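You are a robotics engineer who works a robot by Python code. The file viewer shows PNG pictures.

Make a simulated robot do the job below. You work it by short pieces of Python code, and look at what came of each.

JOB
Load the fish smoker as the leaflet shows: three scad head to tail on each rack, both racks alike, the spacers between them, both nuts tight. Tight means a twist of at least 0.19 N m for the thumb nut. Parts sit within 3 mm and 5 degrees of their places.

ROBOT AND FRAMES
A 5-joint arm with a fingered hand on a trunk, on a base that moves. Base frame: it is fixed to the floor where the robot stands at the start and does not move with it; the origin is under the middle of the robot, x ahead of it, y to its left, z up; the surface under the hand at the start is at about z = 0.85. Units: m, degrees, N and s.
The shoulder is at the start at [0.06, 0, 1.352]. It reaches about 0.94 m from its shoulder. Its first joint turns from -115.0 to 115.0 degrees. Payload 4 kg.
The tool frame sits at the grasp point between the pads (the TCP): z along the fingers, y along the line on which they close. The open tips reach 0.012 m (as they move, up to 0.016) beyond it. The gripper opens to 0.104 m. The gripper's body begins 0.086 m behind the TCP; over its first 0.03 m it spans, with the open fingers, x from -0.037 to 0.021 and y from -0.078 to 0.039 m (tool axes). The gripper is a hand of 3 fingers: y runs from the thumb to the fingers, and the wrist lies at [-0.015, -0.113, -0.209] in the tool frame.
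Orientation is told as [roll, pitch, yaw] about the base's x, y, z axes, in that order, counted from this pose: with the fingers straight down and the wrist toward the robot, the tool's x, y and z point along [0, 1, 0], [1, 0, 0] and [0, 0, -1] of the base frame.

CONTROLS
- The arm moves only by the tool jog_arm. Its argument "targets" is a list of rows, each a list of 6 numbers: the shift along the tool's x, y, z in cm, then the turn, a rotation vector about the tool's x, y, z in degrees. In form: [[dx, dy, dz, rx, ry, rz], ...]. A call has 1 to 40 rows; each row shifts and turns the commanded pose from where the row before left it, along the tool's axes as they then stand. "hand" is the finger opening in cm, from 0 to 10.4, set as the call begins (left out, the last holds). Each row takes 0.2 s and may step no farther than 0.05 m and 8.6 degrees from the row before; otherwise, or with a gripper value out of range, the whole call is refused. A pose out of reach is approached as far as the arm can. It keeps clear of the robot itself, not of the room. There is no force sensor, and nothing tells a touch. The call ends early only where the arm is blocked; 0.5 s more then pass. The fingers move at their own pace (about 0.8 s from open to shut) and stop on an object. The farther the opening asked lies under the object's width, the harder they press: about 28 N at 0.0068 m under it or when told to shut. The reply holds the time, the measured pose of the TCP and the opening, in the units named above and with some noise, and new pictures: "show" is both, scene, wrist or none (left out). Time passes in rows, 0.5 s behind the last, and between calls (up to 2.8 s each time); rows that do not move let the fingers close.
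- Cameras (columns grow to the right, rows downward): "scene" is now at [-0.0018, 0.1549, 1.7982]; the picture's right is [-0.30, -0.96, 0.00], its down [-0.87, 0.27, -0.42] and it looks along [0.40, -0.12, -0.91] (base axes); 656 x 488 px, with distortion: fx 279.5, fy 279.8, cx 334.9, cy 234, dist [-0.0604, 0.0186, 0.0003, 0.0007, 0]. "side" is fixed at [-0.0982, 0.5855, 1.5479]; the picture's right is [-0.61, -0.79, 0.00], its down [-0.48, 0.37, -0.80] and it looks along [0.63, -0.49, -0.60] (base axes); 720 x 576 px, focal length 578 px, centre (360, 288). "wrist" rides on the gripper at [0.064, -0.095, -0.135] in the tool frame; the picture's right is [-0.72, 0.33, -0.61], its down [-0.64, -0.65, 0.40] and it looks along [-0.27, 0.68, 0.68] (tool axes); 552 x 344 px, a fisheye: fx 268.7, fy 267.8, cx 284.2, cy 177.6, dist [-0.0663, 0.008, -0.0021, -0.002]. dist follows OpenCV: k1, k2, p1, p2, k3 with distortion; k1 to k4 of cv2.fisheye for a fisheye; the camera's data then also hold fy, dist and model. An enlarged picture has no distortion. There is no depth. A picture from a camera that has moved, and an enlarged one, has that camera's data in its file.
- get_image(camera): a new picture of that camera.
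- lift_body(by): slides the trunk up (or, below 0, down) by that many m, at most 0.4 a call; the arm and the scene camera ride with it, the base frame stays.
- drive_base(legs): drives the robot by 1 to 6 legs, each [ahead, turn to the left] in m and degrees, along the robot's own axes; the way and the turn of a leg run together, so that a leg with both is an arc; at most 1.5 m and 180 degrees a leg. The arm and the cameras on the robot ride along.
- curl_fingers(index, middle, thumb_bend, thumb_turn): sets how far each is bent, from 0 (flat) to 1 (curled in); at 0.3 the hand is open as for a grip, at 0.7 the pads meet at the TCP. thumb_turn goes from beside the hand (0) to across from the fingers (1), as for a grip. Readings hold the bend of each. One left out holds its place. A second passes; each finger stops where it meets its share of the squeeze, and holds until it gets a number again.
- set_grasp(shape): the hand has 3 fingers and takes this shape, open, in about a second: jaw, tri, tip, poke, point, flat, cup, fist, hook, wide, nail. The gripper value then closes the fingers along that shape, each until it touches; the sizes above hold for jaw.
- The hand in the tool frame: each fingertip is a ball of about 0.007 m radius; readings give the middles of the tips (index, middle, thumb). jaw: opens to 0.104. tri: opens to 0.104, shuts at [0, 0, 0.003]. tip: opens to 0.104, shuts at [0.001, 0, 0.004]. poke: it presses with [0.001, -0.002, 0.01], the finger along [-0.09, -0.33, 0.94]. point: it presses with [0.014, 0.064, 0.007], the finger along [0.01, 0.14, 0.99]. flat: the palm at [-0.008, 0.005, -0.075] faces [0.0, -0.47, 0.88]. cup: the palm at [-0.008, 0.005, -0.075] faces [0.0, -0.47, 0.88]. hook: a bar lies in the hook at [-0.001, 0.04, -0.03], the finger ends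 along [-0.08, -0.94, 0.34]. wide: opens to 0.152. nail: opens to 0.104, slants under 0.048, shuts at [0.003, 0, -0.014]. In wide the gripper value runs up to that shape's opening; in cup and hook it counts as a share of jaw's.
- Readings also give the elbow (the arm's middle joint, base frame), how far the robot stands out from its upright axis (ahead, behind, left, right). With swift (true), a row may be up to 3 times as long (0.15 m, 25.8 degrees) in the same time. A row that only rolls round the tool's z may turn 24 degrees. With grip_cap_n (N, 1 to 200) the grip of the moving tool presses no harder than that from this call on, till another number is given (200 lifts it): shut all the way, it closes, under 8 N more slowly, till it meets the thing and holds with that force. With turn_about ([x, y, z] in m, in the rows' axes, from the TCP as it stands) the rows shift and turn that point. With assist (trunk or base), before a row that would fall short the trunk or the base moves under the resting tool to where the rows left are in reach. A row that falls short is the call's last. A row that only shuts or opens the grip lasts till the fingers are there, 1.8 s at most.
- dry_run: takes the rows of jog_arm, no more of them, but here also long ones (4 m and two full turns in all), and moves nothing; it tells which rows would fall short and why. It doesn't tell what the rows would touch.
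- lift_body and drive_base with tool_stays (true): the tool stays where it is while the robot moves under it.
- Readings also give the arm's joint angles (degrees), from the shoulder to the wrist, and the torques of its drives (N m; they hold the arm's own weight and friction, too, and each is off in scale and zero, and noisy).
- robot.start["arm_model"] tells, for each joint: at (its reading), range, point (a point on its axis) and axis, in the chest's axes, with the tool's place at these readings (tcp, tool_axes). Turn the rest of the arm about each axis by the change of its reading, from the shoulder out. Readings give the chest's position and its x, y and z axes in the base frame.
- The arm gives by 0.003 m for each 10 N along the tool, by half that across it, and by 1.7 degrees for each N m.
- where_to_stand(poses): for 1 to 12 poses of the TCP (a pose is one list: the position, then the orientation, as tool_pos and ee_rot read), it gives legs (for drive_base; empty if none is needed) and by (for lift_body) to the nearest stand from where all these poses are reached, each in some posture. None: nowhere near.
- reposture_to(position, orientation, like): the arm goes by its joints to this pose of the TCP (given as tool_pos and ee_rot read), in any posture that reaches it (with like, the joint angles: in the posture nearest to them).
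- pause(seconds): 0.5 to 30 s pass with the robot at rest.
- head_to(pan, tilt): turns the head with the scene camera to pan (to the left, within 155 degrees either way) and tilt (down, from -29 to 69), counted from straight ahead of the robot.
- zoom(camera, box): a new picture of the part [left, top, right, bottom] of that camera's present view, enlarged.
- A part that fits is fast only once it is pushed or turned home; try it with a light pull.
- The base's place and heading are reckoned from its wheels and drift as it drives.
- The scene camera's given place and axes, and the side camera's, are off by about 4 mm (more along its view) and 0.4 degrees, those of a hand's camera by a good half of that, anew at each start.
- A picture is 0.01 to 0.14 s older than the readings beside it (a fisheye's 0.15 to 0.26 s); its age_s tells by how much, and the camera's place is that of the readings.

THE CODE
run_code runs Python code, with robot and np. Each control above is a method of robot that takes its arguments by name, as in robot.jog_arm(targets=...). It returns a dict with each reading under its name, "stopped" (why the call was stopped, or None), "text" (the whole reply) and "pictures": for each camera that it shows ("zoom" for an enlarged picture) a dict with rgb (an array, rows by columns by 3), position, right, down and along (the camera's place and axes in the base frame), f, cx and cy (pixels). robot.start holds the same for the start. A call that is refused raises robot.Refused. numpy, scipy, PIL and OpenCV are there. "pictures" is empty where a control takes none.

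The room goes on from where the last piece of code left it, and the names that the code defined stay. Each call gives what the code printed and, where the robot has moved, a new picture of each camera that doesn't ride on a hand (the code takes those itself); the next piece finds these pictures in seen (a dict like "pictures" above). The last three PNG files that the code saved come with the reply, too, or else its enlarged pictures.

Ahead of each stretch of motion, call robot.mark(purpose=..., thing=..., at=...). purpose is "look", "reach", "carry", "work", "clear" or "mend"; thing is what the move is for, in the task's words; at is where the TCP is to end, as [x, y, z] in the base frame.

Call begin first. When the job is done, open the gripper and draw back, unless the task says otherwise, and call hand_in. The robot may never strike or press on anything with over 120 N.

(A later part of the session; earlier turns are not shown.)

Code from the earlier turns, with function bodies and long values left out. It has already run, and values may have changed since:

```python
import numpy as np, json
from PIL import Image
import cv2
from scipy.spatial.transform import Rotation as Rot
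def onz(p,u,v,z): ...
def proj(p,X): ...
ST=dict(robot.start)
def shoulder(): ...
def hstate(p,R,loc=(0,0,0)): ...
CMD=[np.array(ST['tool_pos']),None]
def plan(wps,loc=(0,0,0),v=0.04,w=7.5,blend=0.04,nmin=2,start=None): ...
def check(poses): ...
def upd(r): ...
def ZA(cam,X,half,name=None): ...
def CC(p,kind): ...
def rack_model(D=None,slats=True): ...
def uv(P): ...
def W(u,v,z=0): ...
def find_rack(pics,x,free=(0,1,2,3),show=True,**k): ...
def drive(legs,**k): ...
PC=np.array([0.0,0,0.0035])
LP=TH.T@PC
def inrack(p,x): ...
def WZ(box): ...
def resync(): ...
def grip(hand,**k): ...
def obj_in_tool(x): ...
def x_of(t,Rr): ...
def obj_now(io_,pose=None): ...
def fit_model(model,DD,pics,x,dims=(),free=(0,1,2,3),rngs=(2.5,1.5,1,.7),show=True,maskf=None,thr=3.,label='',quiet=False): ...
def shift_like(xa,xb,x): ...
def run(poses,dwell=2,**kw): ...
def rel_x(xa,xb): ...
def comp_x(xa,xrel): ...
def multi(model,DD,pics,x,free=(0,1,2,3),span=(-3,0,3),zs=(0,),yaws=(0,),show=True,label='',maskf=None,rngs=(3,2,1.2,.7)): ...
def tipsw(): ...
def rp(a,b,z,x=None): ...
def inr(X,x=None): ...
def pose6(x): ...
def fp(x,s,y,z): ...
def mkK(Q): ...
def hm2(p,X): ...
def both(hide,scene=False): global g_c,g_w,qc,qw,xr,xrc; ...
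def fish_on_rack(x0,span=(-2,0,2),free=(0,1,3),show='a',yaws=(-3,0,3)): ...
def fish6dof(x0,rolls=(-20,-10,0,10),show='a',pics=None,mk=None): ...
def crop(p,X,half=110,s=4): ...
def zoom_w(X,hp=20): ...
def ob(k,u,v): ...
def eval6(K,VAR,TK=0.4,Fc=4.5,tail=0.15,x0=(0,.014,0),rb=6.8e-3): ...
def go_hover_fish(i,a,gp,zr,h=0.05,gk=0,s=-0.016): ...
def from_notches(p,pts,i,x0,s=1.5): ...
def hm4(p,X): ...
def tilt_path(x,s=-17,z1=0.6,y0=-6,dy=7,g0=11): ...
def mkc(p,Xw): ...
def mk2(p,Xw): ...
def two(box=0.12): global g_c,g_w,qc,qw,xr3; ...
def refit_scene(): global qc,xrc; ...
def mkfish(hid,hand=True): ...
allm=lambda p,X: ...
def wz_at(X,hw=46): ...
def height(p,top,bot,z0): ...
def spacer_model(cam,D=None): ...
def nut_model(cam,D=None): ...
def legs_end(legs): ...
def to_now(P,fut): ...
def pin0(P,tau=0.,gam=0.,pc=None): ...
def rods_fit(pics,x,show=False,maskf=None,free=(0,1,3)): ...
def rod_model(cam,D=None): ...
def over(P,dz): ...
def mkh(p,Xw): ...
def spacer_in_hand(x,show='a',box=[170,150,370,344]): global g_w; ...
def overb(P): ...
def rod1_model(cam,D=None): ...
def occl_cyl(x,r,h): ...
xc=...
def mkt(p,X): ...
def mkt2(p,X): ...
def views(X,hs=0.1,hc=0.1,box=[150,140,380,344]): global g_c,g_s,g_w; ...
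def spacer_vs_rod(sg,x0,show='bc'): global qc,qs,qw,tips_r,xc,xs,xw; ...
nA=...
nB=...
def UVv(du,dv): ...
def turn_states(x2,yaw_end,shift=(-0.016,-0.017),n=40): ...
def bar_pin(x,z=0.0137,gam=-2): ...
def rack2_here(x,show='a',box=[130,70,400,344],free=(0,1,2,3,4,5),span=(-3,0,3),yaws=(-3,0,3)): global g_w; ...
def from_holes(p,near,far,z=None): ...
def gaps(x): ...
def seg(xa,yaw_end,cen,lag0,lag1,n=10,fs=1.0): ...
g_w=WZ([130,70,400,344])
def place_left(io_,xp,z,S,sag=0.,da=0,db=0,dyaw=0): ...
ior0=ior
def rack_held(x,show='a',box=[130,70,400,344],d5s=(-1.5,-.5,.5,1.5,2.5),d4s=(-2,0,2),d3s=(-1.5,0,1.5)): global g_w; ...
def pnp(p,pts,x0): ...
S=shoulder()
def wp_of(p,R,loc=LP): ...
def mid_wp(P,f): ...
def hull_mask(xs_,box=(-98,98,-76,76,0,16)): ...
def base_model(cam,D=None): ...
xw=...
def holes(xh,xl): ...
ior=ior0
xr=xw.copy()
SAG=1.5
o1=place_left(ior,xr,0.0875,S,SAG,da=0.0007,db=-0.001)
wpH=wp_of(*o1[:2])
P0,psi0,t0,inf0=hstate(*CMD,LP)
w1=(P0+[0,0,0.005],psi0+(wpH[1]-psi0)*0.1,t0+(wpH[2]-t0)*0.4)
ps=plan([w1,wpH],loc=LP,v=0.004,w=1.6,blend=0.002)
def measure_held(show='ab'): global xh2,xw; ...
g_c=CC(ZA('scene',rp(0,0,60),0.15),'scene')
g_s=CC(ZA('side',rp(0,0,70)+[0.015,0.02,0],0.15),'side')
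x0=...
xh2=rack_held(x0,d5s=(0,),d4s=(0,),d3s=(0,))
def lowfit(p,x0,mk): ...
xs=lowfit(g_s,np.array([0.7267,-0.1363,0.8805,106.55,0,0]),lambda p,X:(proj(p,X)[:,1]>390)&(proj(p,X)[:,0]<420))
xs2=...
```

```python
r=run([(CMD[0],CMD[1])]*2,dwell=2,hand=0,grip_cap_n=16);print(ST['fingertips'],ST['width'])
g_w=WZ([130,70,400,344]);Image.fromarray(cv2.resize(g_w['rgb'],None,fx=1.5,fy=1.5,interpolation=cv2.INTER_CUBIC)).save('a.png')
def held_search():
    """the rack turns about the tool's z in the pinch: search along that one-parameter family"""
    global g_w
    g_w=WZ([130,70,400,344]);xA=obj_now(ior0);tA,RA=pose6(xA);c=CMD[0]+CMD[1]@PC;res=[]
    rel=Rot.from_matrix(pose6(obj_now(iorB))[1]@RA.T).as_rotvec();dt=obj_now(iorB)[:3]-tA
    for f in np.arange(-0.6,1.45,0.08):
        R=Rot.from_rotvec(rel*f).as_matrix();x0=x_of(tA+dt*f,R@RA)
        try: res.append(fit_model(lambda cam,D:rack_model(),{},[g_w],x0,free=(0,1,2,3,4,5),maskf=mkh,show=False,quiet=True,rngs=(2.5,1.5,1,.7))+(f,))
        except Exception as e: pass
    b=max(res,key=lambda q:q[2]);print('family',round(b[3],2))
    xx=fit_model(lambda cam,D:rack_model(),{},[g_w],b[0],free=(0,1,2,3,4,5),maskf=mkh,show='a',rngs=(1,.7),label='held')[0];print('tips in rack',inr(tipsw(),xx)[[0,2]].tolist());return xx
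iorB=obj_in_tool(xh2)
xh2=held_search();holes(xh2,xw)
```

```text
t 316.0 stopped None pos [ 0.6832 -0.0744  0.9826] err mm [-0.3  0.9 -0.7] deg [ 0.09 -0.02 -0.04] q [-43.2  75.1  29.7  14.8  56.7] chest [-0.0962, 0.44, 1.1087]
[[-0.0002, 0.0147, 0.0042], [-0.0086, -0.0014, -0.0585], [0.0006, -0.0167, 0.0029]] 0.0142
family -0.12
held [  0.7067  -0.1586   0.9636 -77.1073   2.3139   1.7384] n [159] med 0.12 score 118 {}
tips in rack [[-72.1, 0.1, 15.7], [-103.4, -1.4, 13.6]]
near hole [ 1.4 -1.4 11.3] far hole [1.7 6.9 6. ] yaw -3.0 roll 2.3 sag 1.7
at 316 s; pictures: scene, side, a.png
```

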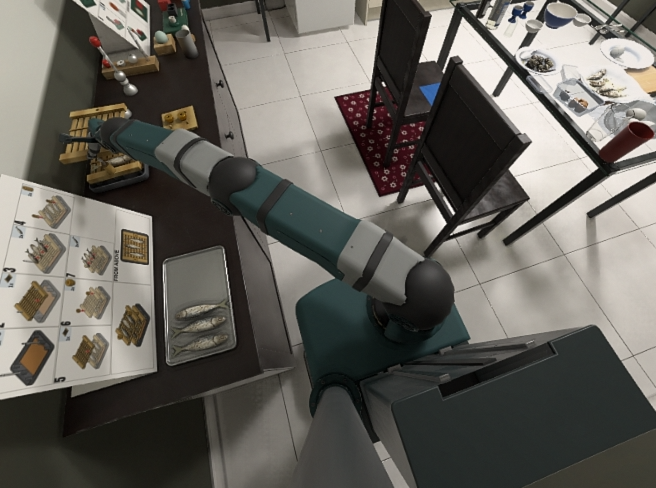

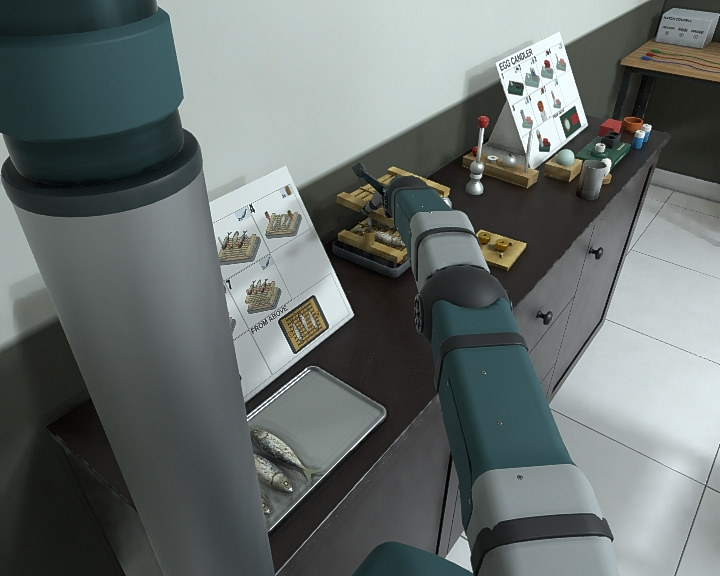

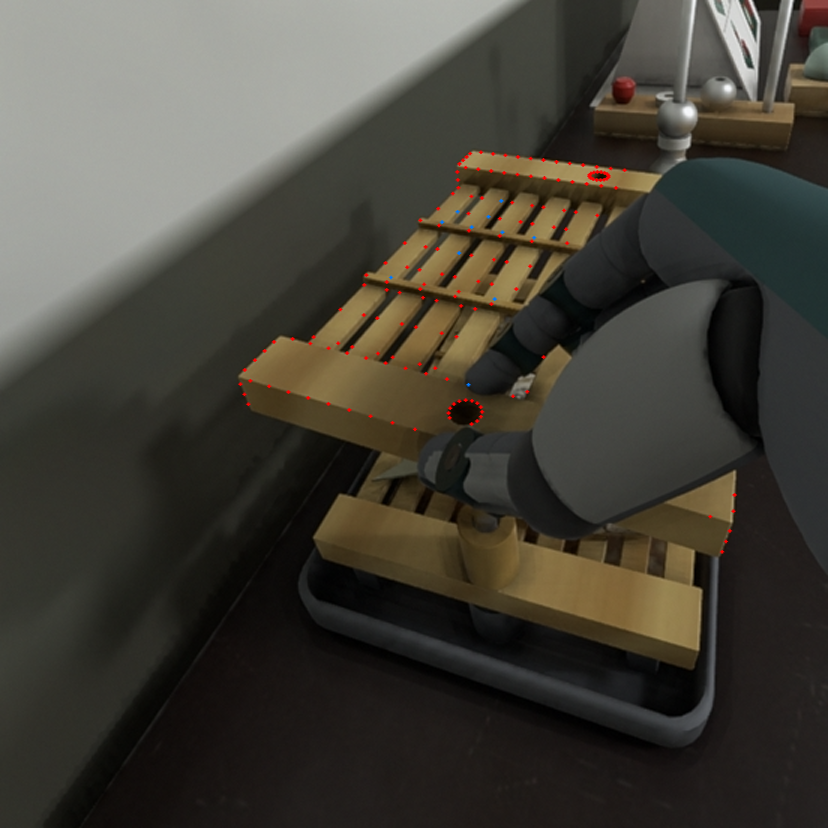

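```python
xw=multi(base_model,{},[g_w],xw,free=(0,1,2,3),span=(-1,0,1),maskf=hull_mask([xh2]),show=False,rngs=(2,1.2,.7),label='lower w');holes(xh2,xw)
def arm_mask_c(p,X):
    q=proj(p,X)*1.5;return ~((q[:,0]>325)&(q[:,1]>150)&(q[:,1]<575-np.clip(700-q[:,0],0,400)*0.0)&(q[:,1]<np.where(q[:,0]<470,570,510)+np.clip(q[:,0]-700,0,300)*0.6)) & ~((q[:,1]>300)&(q[:,1]<420)&(q[:,0]<400))
def arm_mask_s(p,X):
    q=proj(p,X)*1.5;return (q[:,0]<290)&(q[:,1]>240)|(q[:,1]>560)&(q[:,0]<620)|((q[:,1]<195)&(q[:,0]>330))|((q[:,0]>900)&(q[:,1]<400))
def cross():
    global g_c,g_s,xc,xs,xc2,xs2
    g_c=CC(ZA('scene',rp(0,0,60),0.15),'scene');g_s=CC(ZA('side',rp(0,0,70)+[0.015,0.02,0],0.15),'side')
    xc=multi(base_model,{},[g_c],xr,free=(0,1,3),span=(-3,0,3),maskf=lambda p,X:(proj(p,X)[:,1]*1.5>545)&(proj(p,X)[:,0]*1.5<880),show=False,rngs=(2.5,1.5,1,.7),label='lower c')
    xs=lowfit(g_s,xs,lambda p,X:(proj(p,X)[:,1]>370)&(proj(p,X)[:,0]<420))
    qw,qc,qs=inrack(g_w,xw),inrack(g_c,xc),inrack(g_s,xs);x0=rel_x(xw,xh2)
    mk=lambda p,X:arm_mask_c(p,X) if p is qc else arm_mask_s(p,X)
    xx=multi(lambda cam,D:rack_model(),{},[qc,qs],x0,free=(0,1,2,3,4,5),span=(-2,0,2),maskf=mk,show='bc',rngs=(2.5,1.5,1,.7),label='upper c+s')
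    return holes(comp_x(xw,xx),xw)
n2,f2=cross()
```

```text
lower w 415 [  0.7092  -0.1602   0.8793 105.9217  -0.      -0.    ] n [41] med 0.09 score 34 {}
near hole [ 1.3 -1.6 11.1] far hole [1.6 6.8 5.8] yaw -3.0 roll 2.3 sag 1.7
lower c 647 [  0.7125  -0.1587   0.8789 105.8131  -0.      -0.    ] n [64] med 0.09 score 50 {}
lower 662 [  0.7274  -0.1373   0.8805 106.7915   0.       0.    ] n [67] med 0.09 score 54 {}
upper c+s 2124 [  0.0027   0.0029   0.0851 176.7628   2.3366   1.8503] n [138, 44] med 0.10 score 136 {}
near hole [ 1.9 -0.9 12.1] far hole [2.2 8.1 6.5] yaw -3.2 roll 2.3 sag 1.9
at 316 s; pictures: b.png, c.png
```

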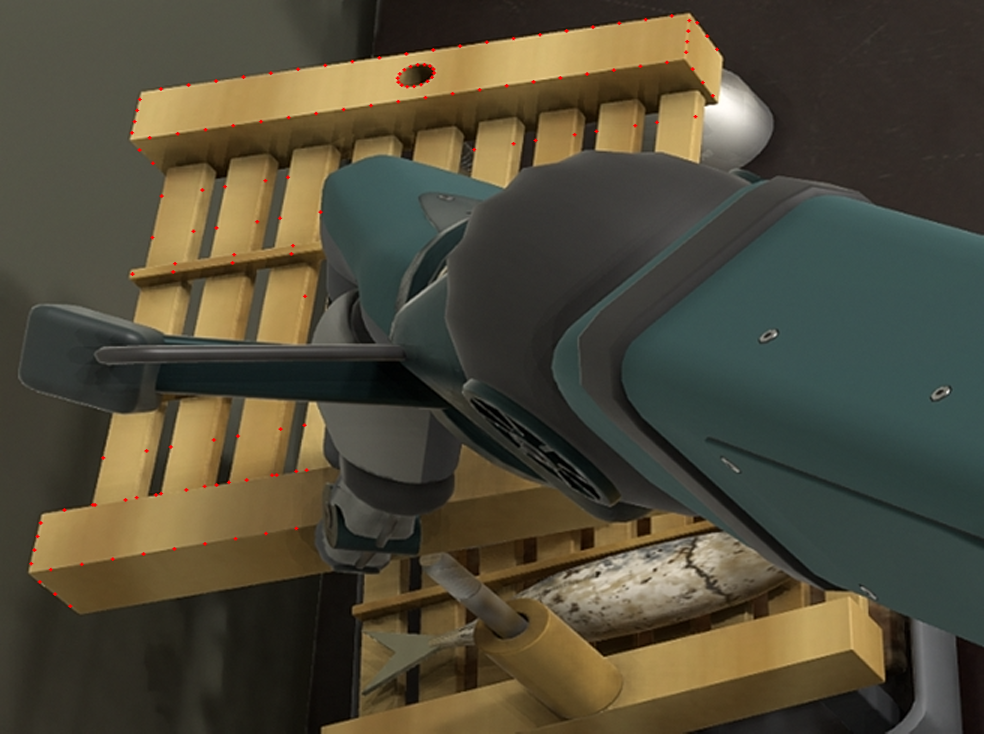

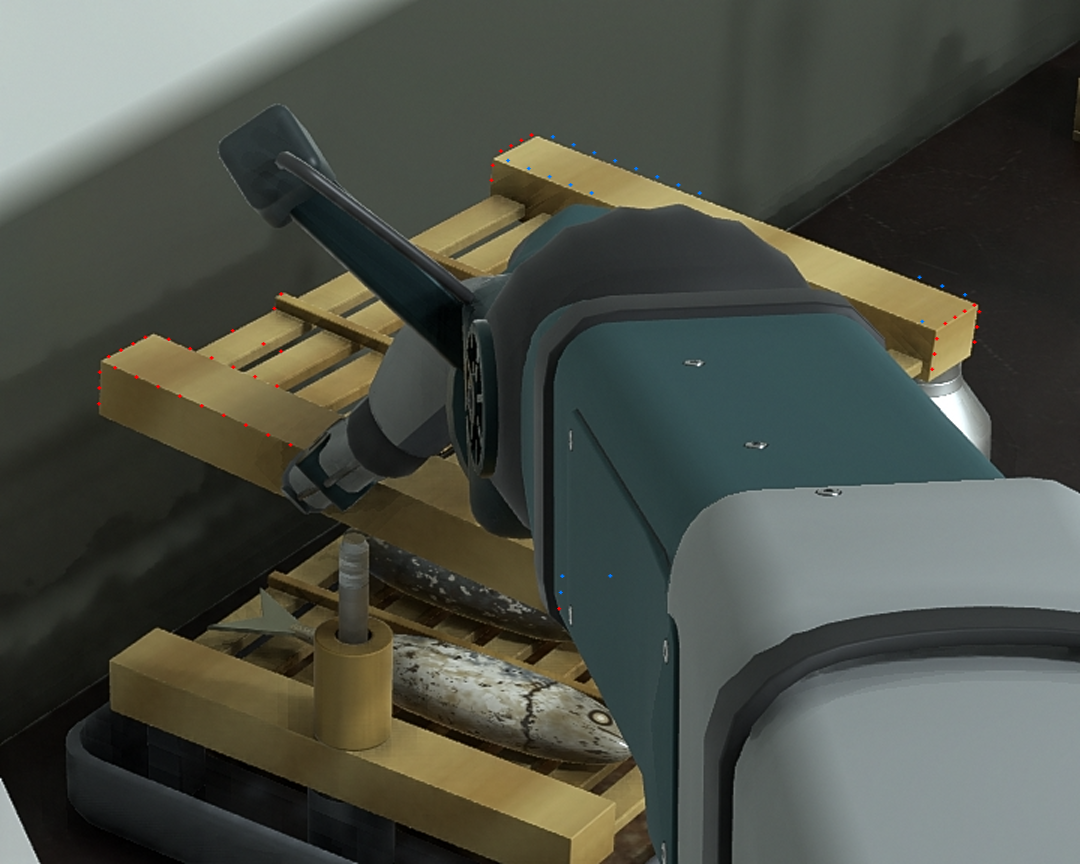

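```python
xr=xw.copy();ior=obj_in_tool(xh2)
def go_holes(z,sag,n=(0,0),f=(0,0),v=0.003,w=1.5,dwell=3):
    """n,f: extra corrections (a,b) in mm for the near and the far hole"""
    o1=place_left(ior,xr,(75.8+z)/1000,shoulder(),sag,da=(0.7+(n[0]+f[0])/2)/1000,db=(-1.0+n[1])/1000,dyaw=-np.degrees((0.7+f[1]-n[1])/174));print('roll, reach',o1[2:])
    ps=plan([wp_of(*o1[:2])],loc=LP,v=v,w=w);run(ps,dwell=dwell)
for sag in(0,0.5,1): print(place_left(ior,xr,0.083,S,sag)[2:])
go_holes(6.0,0.4,n=(-0.3,-0.3),f=(-0.3,-0.6))
xh2=rack_held(obj_now(ior),d5s=(-1,0,1),d4s=(0,),d3s=(-1,0,1))
xw=multi(base_model,{},[g_w],xw,free=(0,1,2,3),span=(-1,0,1),maskf=hull_mask([xh2]),show=False,rngs=(2,1.2,.7),label='lower w');n,f=holes(xh2,xw)
n2,f2=cross()
```

```text
(-3.224731037156408, np.float64(0.6979700876548672))
(-3.659373193982365, np.float64(0.699754018294275))
(-4.101474612792735, np.float64(0.7015867537863281))
roll, reach (-3.132017178004244, np.float64(0.6988751576198264))
t 318.3 stopped None pos [ 0.683  -0.0747  0.9774] err mm [-1.3  1.8 -1.1] deg [ 0.13 -0.02 -0.13] q [-43.2  81.   16.8  24.5  51.1] chest [-0.0962, 0.44, 1.1087]
held [  0.7117  -0.1592   0.962  -72.8852  -3.738   -0.8312] n [165] med 0.12 score 118 {}
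tips in rack [[-71.9, 0.1, 15.8], [-103.2, -0.9, 13.9]]
lower w 450 [  0.7109  -0.1614   0.8802 106.0142  -0.      -0.    ] n [40] med 0.10 score 34 {}
near hole [1.2 1.4 4.8] far hole [ 1.3 -2.7  7.3] yaw 1.1 roll -3.7 sag -0.8
lower c 594 [  0.7122  -0.1584   0.8793 105.811   -0.      -0.    ] n [60] med 0.09 score 45 {}
lower 657 [  0.7274  -0.1374   0.8805 106.7641   0.       0.    ] n [66] med 0.13 score 50 {}
upper c+s 1925 [   0.0013   -0.0013    0.0819 -178.8472   -3.5359   -0.648 ] n [122, 50] med 0.10 score 124 {}
near hole [0.6 1.5 5.1] far hole [ 0.7 -2.8  7.1] yaw 1.2 roll -3.5 sag -0.6
at 318 s; pictures: scene, side, a.png, b.png, c.png
```

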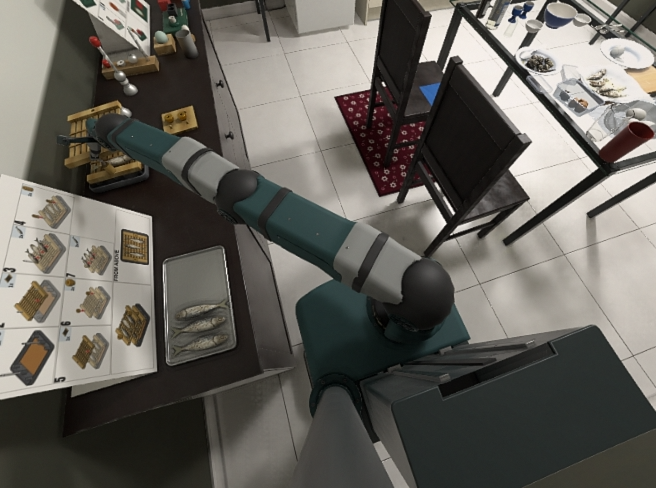

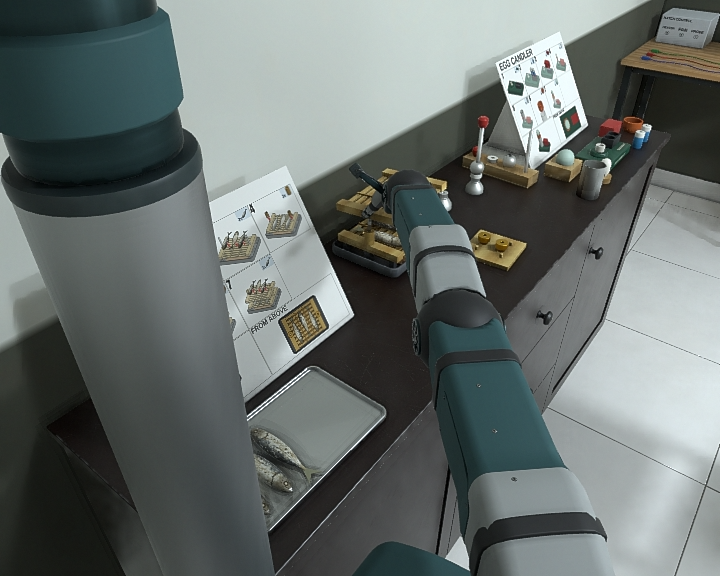

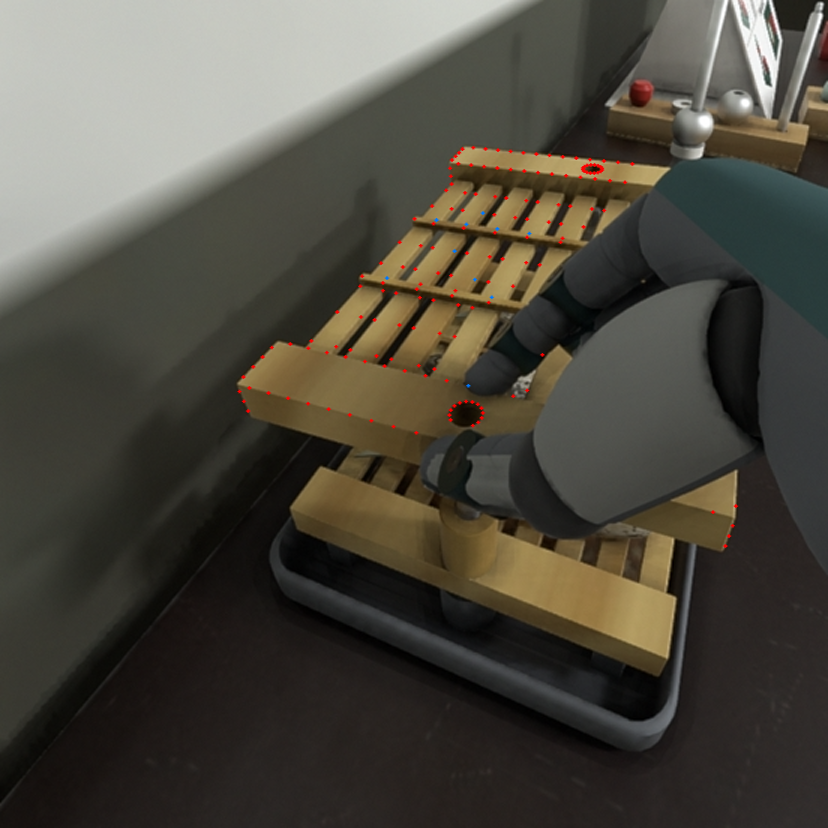

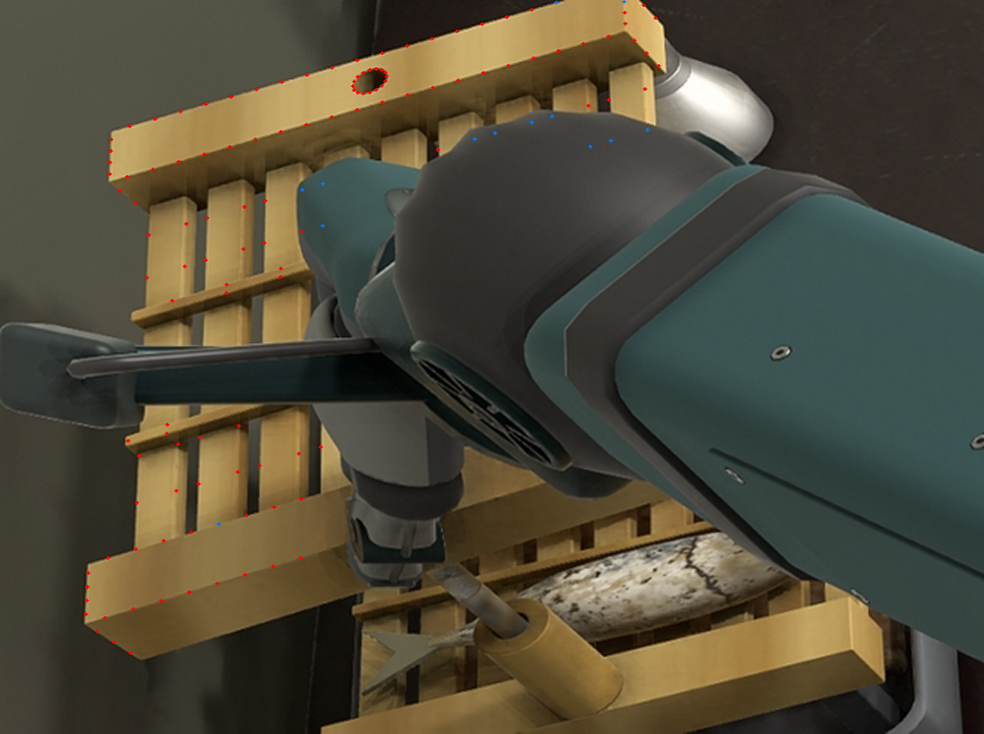

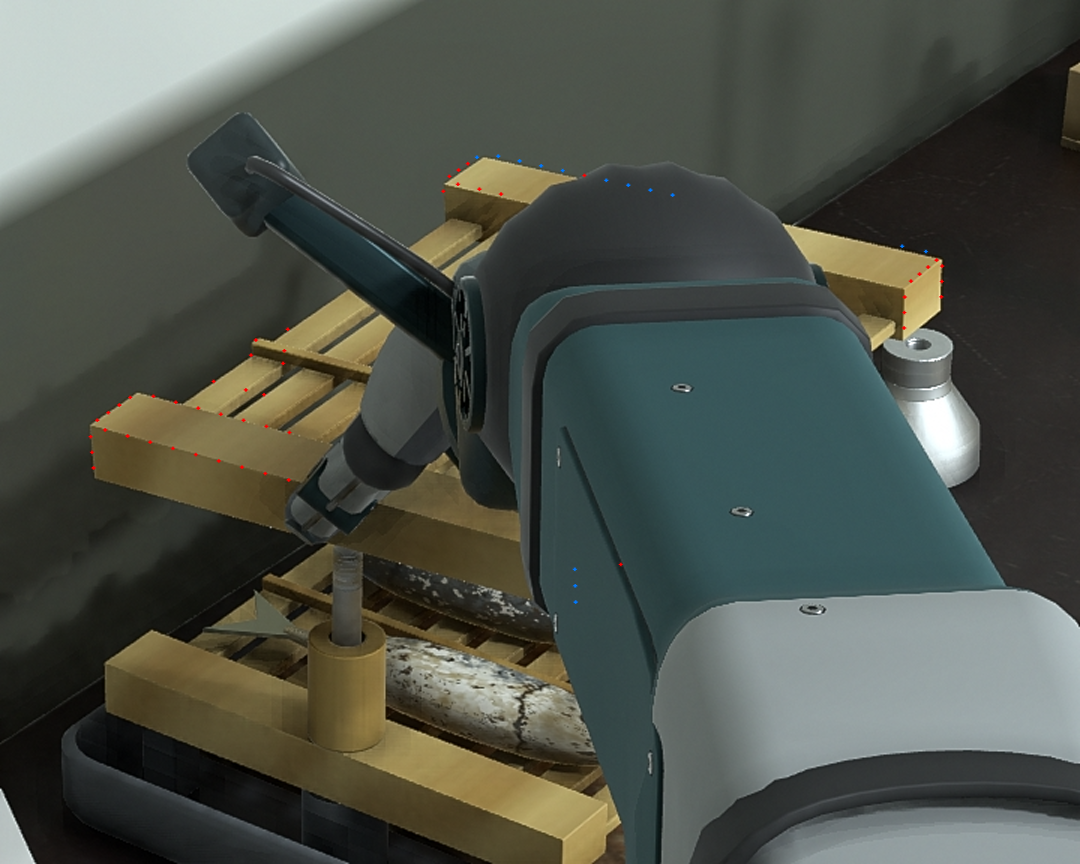

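```python
xr=xw.copy();ior=obj_in_tool(xh2)
go_holes(3.0,-0.3,n=(0.3,0),f=(0.3,0),dwell=3)
xh2=rack_held(obj_now(ior),d5s=(-1,0,1),d4s=(0,),d3s=(-1,0,1))
xw=multi(base_model,{},[g_w],xw,free=(0,1,2,3),span=(-1,0,1),maskf=hull_mask([xh2]),show=False,rngs=(2,1.2,.7),label='lower w');n,f=holes(xh2,xw)
n2,f2=cross()
import os
for nm in('b.png','c.png'):
    if os.path.exists(nm): os.remove(nm)
```

```text
roll, reach (-1.4381427696348228, np.float64(0.6967195161955088))
t 319.8 stopped None pos [ 0.6843 -0.0777  0.9775] err mm [-0.9 -0.4  0.9] deg [ 0.04 -0.03 -0.06] q [-43.1  80.2  19.4  21.6  53.4] chest [-0.0963, 0.4401, 1.1087]
held [  0.7112  -0.1603   0.9595 -74.2269  -1.4791  -0.351 ] n [164] med 0.11 score 120 {}
tips in rack [[-72.0, 0.1, 15.8], [-103.2, -0.9, 14.0]]
lower w 420 [  0.7095  -0.1599   0.8801 105.902   -0.      -0.    ] n [41] med 0.11 score 33 {}
near hole [-1.6 -0.8  3.1] far hole [-1.6 -1.1  4.1] yaw -0.1 roll -1.5 sag -0.4
lower c 534 [  0.7112  -0.1575   0.8802 105.8408  -0.      -0.    ] n [57] med 0.10 score 41 {}
lower 681 [  0.7275  -0.1374   0.8805 106.7559   0.       0.    ] n [68] med 0.10 score 54 {}
upper c+s 2124 [ -0.0012  -0.0015   0.0803 179.9172  -1.3735  -0.3581] n [138, 54] med 0.11 score 139 {}
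near hole [-1.9 -0.7  4. ] far hole [-1.9 -1.1  5.1] yaw -0.1 roll -1.4 sag -0.4
at 320 s; pictures: scene, side, a.png
```

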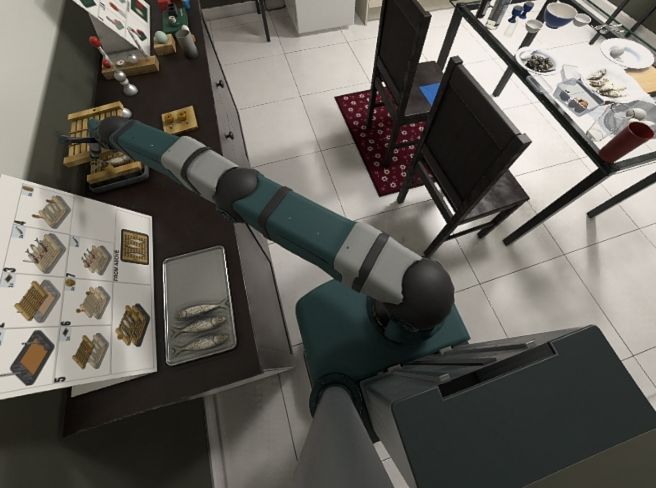

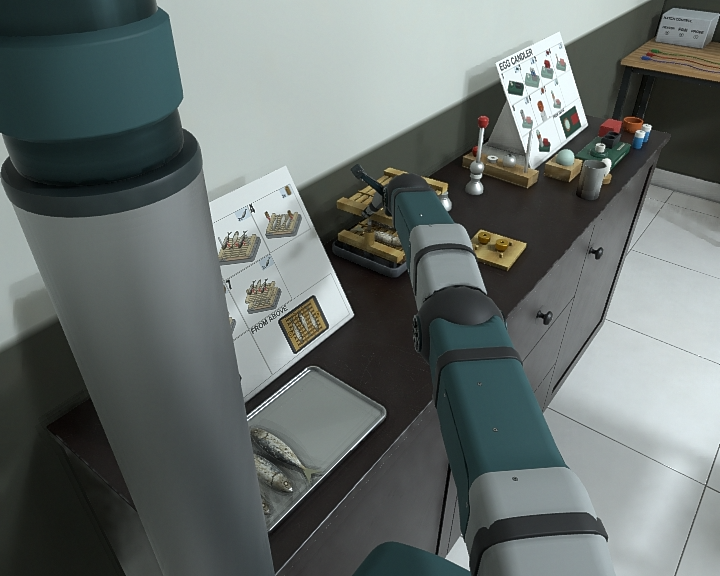

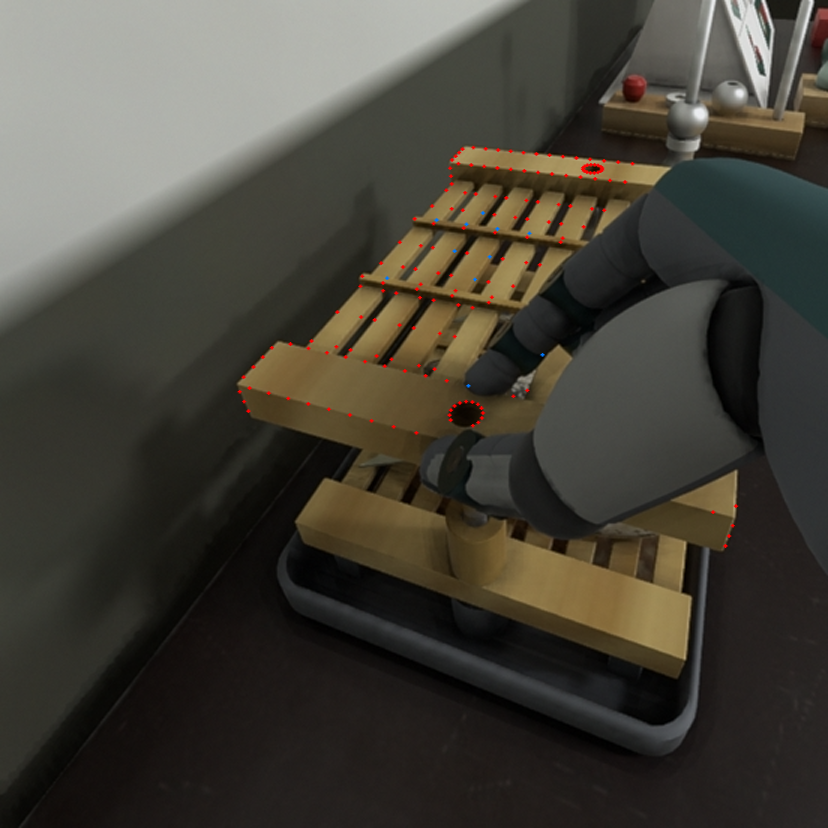

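```python
xr=xw.copy();ior=obj_in_tool(xh2)
def pose_holes(z,sag=-0.2,da=0,db=0,dyaw=0): return wp_of(*place_left(ior,xr,(75.8+z)/1000,shoulder(),sag,da=(0.7+da)/1000,db=(-1.0+db)/1000,dyaw=-0.23+dyaw)[:2])
ps=plan([pose_holes(2.0,da=0.0)],loc=LP,v=0.002,nmin=2);ps+=plan([pose_holes(-9,da=-0.2)],loc=LP,v=0.003,start=ps[-1]);check(ps)
run(ps,dwell=2)
xh2=rack_held(obj_now(ior),d5s=(-4,-2,0,1),d4s=(0,),d3s=(-1,0,1))
xw=multi(base_model,{},[g_w],xw,free=(0,1,2,3),span=(-1,0,1),maskf=hull_mask([xh2]),show=False,rngs=(2,1.2,.7),label='lower w');n,f=holes(xh2,xw)
```

```text
n 9 reach 0.695..0.696 roll [-53. -54.] az [-33. -33.]
t 322.0 stopped None pos [ 0.6849 -0.0753  0.9632] err mm [ 0.8  1.  -1.3] deg [-0.05  0.08  0.04] q [-43.2  80.2  21.4  19.6  53.5] chest [-0.0962, 0.44, 1.1087]
held [  0.71    -0.1595   0.9483 -74.066   -2.2604  -1.0051] n [164] med 0.12 score 120 {}
tips in rack [[-72.0, 0.3, 15.8], [-103.3, -0.6, 14.4]]
lower w 392 [  0.7094  -0.1604   0.8803 105.762   -0.      -0.    ] n [38] med 0.12 score 29 {}
near hole [-0.1  0.5 -9.4] far hole [ 0.  -0.8 -6.3] yaw 0.2 roll -2.3 sag -1.0
at 322 s; pictures: scene, side, a.png
```

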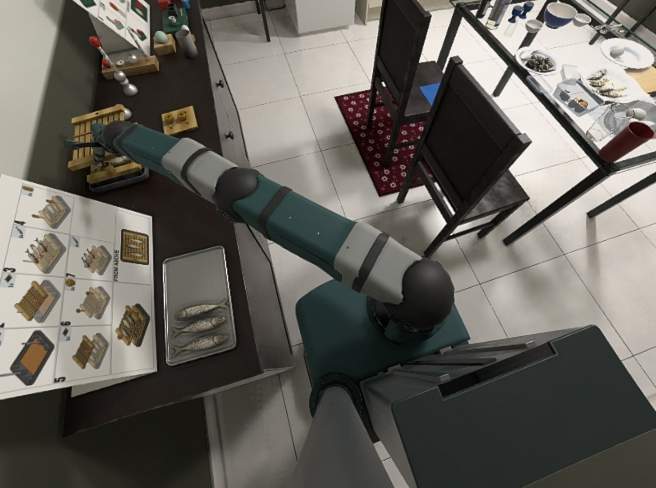

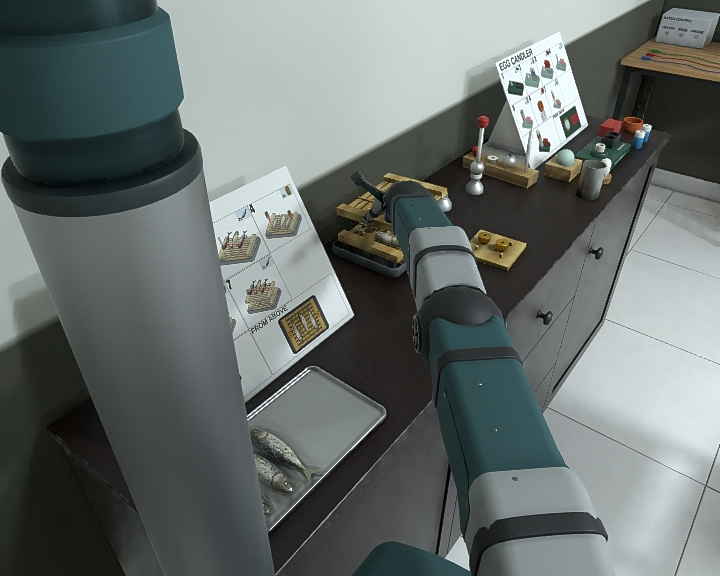

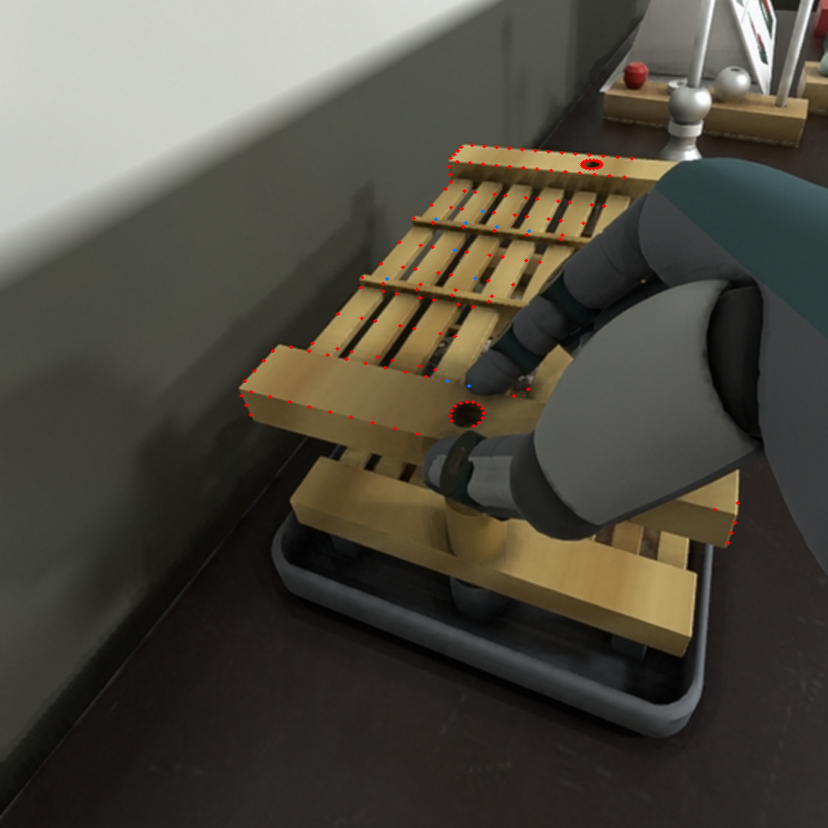

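```python
ps=plan([pose_holes(-29.3,sag=0.3,da=-0.3,db=-0.3)],loc=LP,v=0.006);check(ps)
run(ps,dwell=2)
xh2=rack_held(obj_now(ior),d5s=(-3,-1.5,0,1),d4s=(0,1.5),d3s=(0,))
xw=multi(base_model,{},[g_w],xw,free=(0,1,2,3),span=(-1,0,1),maskf=hull_mask([xh2]),show=False,rngs=(2,1.2,.7),label='lower w');n,f=holes(xh2,xw)
```

```text
n 6 reach 0.696..0.698 roll [-54. -54.] az [-33. -33.]
t 324.3 stopped None pos [ 0.6835 -0.0761  0.9446] err mm [-1.1  0.3  0.4] deg [-0.09 -0.15 -0.07] q [-43.1  83.3  16.7  21.7  53.7] chest [-0.0962, 0.4415, 1.0987]
held [  0.7103  -0.1597   0.9272 -74.018   -2.4978  -0.6546] n [163] med 0.11 score 116 {}
tips in rack [[-72.1, 0.4, 15.9], [-103.4, -1.4, 13.1]]
lower w 348 [  0.7097  -0.1599   0.879  106.097   -0.      -0.    ] n [33] med 0.06 score 25 {}
near hole [ -0.7   0.3 -28.6] far hole [ -0.7  -0.1 -26.6] yaw -0.1 roll -2.5 sag -0.7
at 324 s; pictures: scene, side, a.png
```

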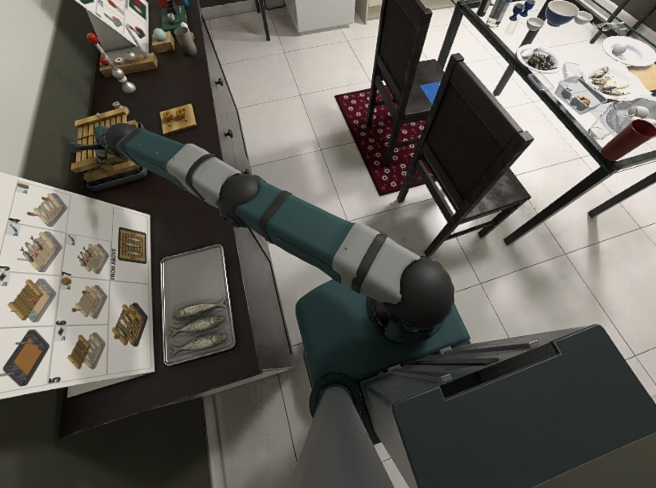

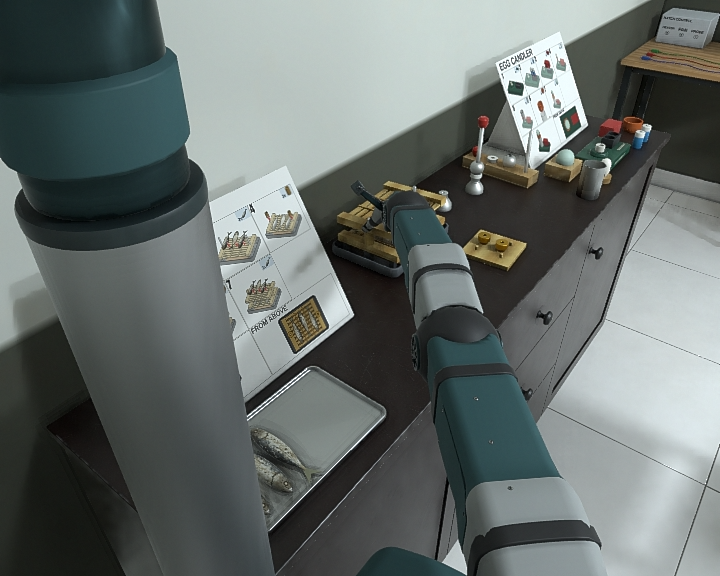

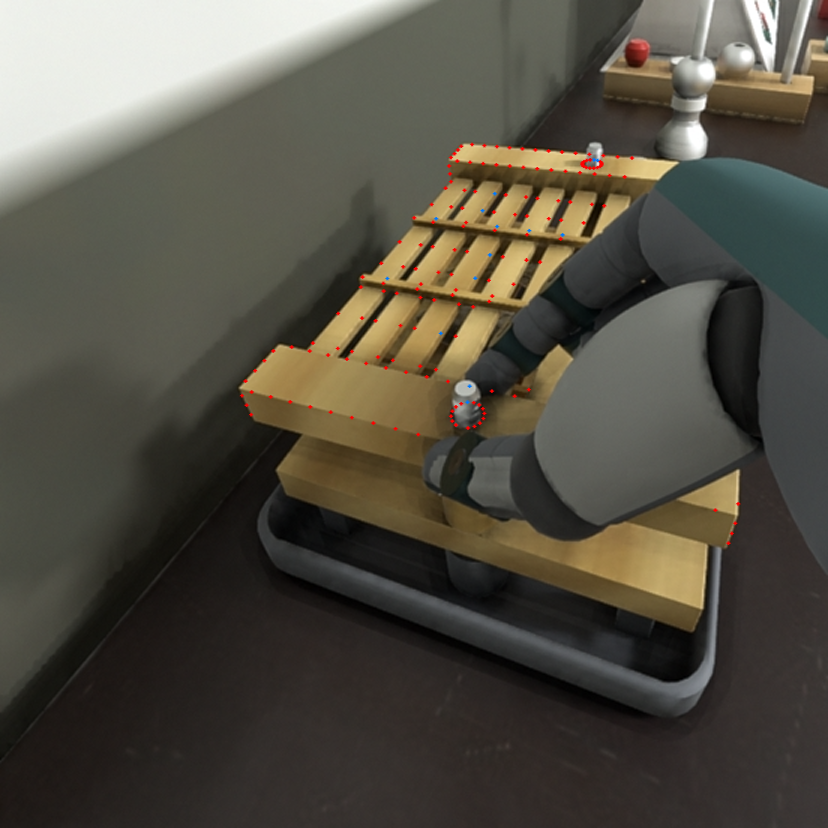

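```python
xr=xw.copy();xr[2]=0.8797
run(plan([pose_holes(-30.3,sag=0.3,da=-0.3,db=-0.3)],loc=LP,v=0.003,nmin=1),dwell=0)
robot.mark(purpose='clear',thing='upper rack',at=list(map(float,rp(60,120,120))))
grip(3.0)
xr_nuts=np.array([0.7156,-0.1509,0.8804,106.541,0,0])
nA1=shift_like(xr_nuts,xr,nA);nB1=shift_like(xr_nuts,xr,nB);print(uv(nA1),uv(nB1))
legs=[[0.17,-4.5],[0.17,0],[0.15,4.7]];fut=legs_end(legs);print(uv(np.array(fut[:2])),fut[2])
Pn=to_now(np.r_[nA1[:2],0.965]+UVv(-0.03,0.02),fut);wp,inf=pin0(Pn);print(uv(Pn),inf)
P0,psi0,t0,inf0=hstate(*CMD,LP)
w1=(P0+[0,0,0.028]+UVv(-0.004,0.004),psi0,t0);w2=pin0(W(0.52,-0.12,0.985),25)[0]
ps=plan([w1,w2,wp],loc=LP,v=0.04,blend=0.02);check(ps);print([inr(p[0]).round().tolist() for p in ps[:6]])
run(ps,dwell=0)
r=robot.set_grasp(shape='tri');upd(r)
g_c=CC(ZA('scene',rp(0,0,50),0.15),'scene')
xu=find_rack([g_c],xr+[0,0,0.046,0,0,0],free=(0,1,3),show='a');print(inr(xu[:3]),xu[3]-xr[3])
```

```text
t 325.2 stopped None pos [ 0.6825 -0.0761  0.9428] err mm [-2.2  0.3 -0.1] deg [ 0.21 -0.13 -0.12] q [-43.1  83.7  15.9  22.7  53.3] chest [-0.0963, 0.4416, 1.0987]
t 326.6 width 0.0289 tips [[0.7, 21.8, 4.4], [-8.5, -3.5, -47.8], [-0.3, -23.4, 3.3]] pos [0.6838, -0.0756, 0.9425] [  0.78 -25.56  -9.52  -1.1   -0.08]
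[ 0.4778 -0.4427] [ 0.435  -0.4403]
[-0.0174 -0.0393] -76.39999999999961
[0.4815 0.0643] {'az': np.float64(-22.17088719484478), 'roll': np.float64(0.0014886420250472196), 'lat': np.float64(-3.4759802556420705e-15), 'reach': np.float64(0.4618985071948623), 'phi': -22.16902326085161}
n 13 reach 0.462..0.696 roll [-53.   0.] az [-33. -22.]
[[90.0, 3.0, 79.0], [108.0, 21.0, 94.0], [137.0, 48.0, 98.0], [166.0, 75.0, 102.0], [194.0, 102.0, 106.0], [226.0, 124.0, 107.0]]
t 329.7 stopped None pos [0.45   0.1841 0.9673] err mm [-0.1  1.3 -1.2] deg [ 0.02 -0.22  0.07] q [-54.4  24.5 109.9   8.4   0.2] chest [-0.0978, 0.4408, 1.105]
score 181 rack [  0.7125  -0.1572   0.9257 106.089   -0.       0.    ] n [299] med res mm 0.19 {}
[ 1.9 -3.4 46. ] -0.00799004820161997
at 331 s; pictures: scene, side, a.png
```

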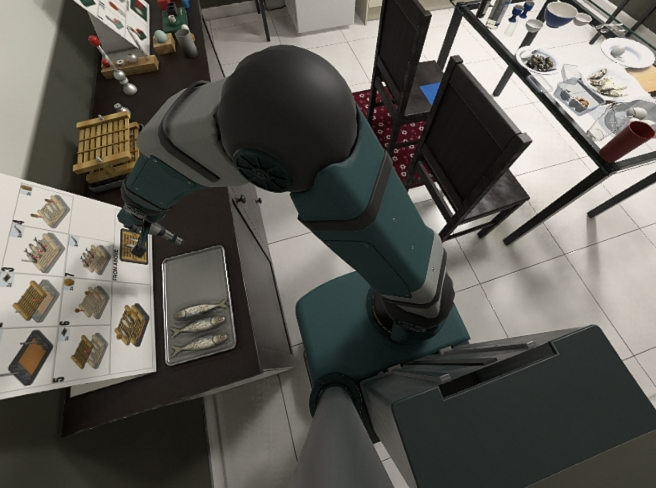

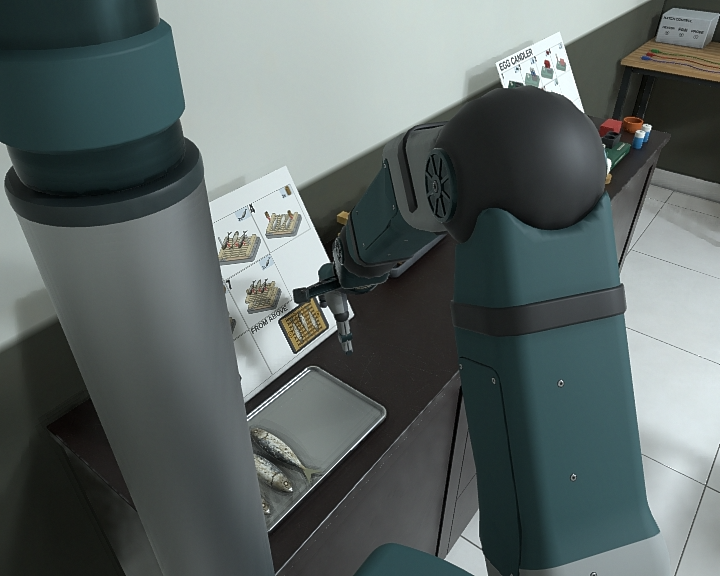

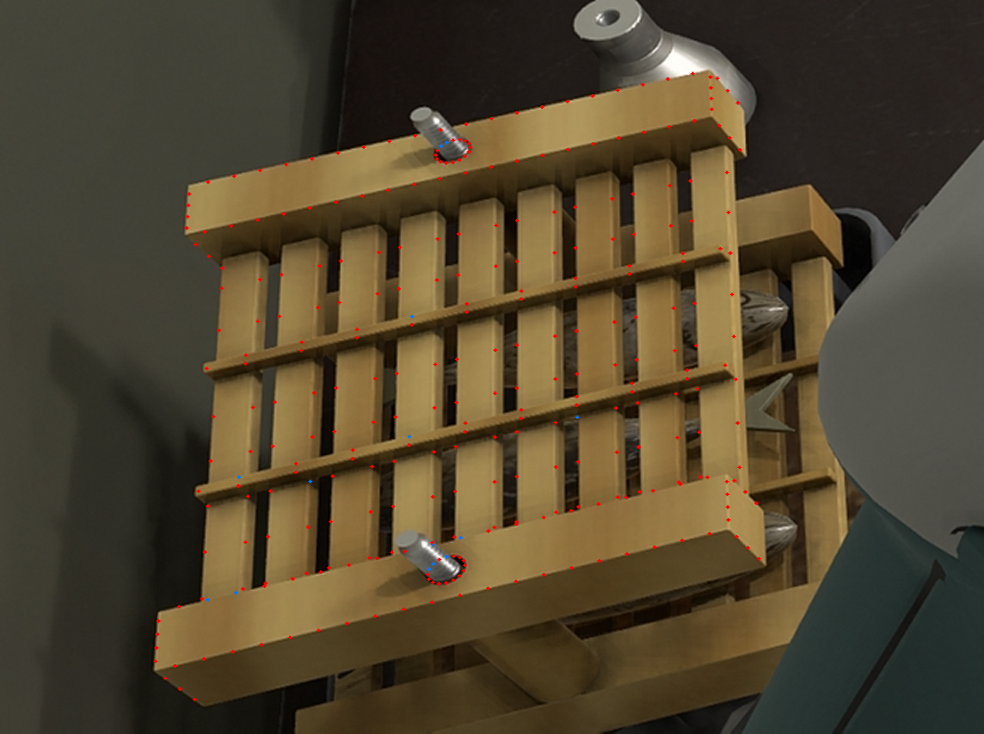

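```python
robot.mark(purpose='reach',thing='thumb nut',at=[float(nA1[0]),float(nA1[1]),0.874])
drive(legs);resync()
g_w=WZ([150,130,400,344]);Image.fromarray(cv2.resize(g_w['rgb'],None,fx=1.5,fy=1.5,interpolation=cv2.INTER_CUBIC)).save('b.png')
g_c=CC(ZA('scene',rp(0,0,50),0.17),'scene')
xu=find_rack([g_c],xr+[0,0,0.046,0,0,0],free=(0,1,3),show='a');print(inr(xu[:3]),xu[3]-xr[3])
```

```text
t 334.4 stopped None base u,v,heading [ -0.0189  -0.0357 -76.9   ] shoulder [-0.02   -0.0947] tool [0.5359, -0.2973, 0.9674] err [-0.9  2.1 -2.5]
resync [-1.3  1.1 -1.2] [-0.02 -0.12  0.07]
score 139 rack [  0.7101  -0.156    0.9257 105.8449  -0.      -0.    ] n [261] med res mm 0.24 {}
[ 3.6 -1.5 46. ] -0.25213800866595193
at 334 s; pictures: scene, side, b.png, a.png
```

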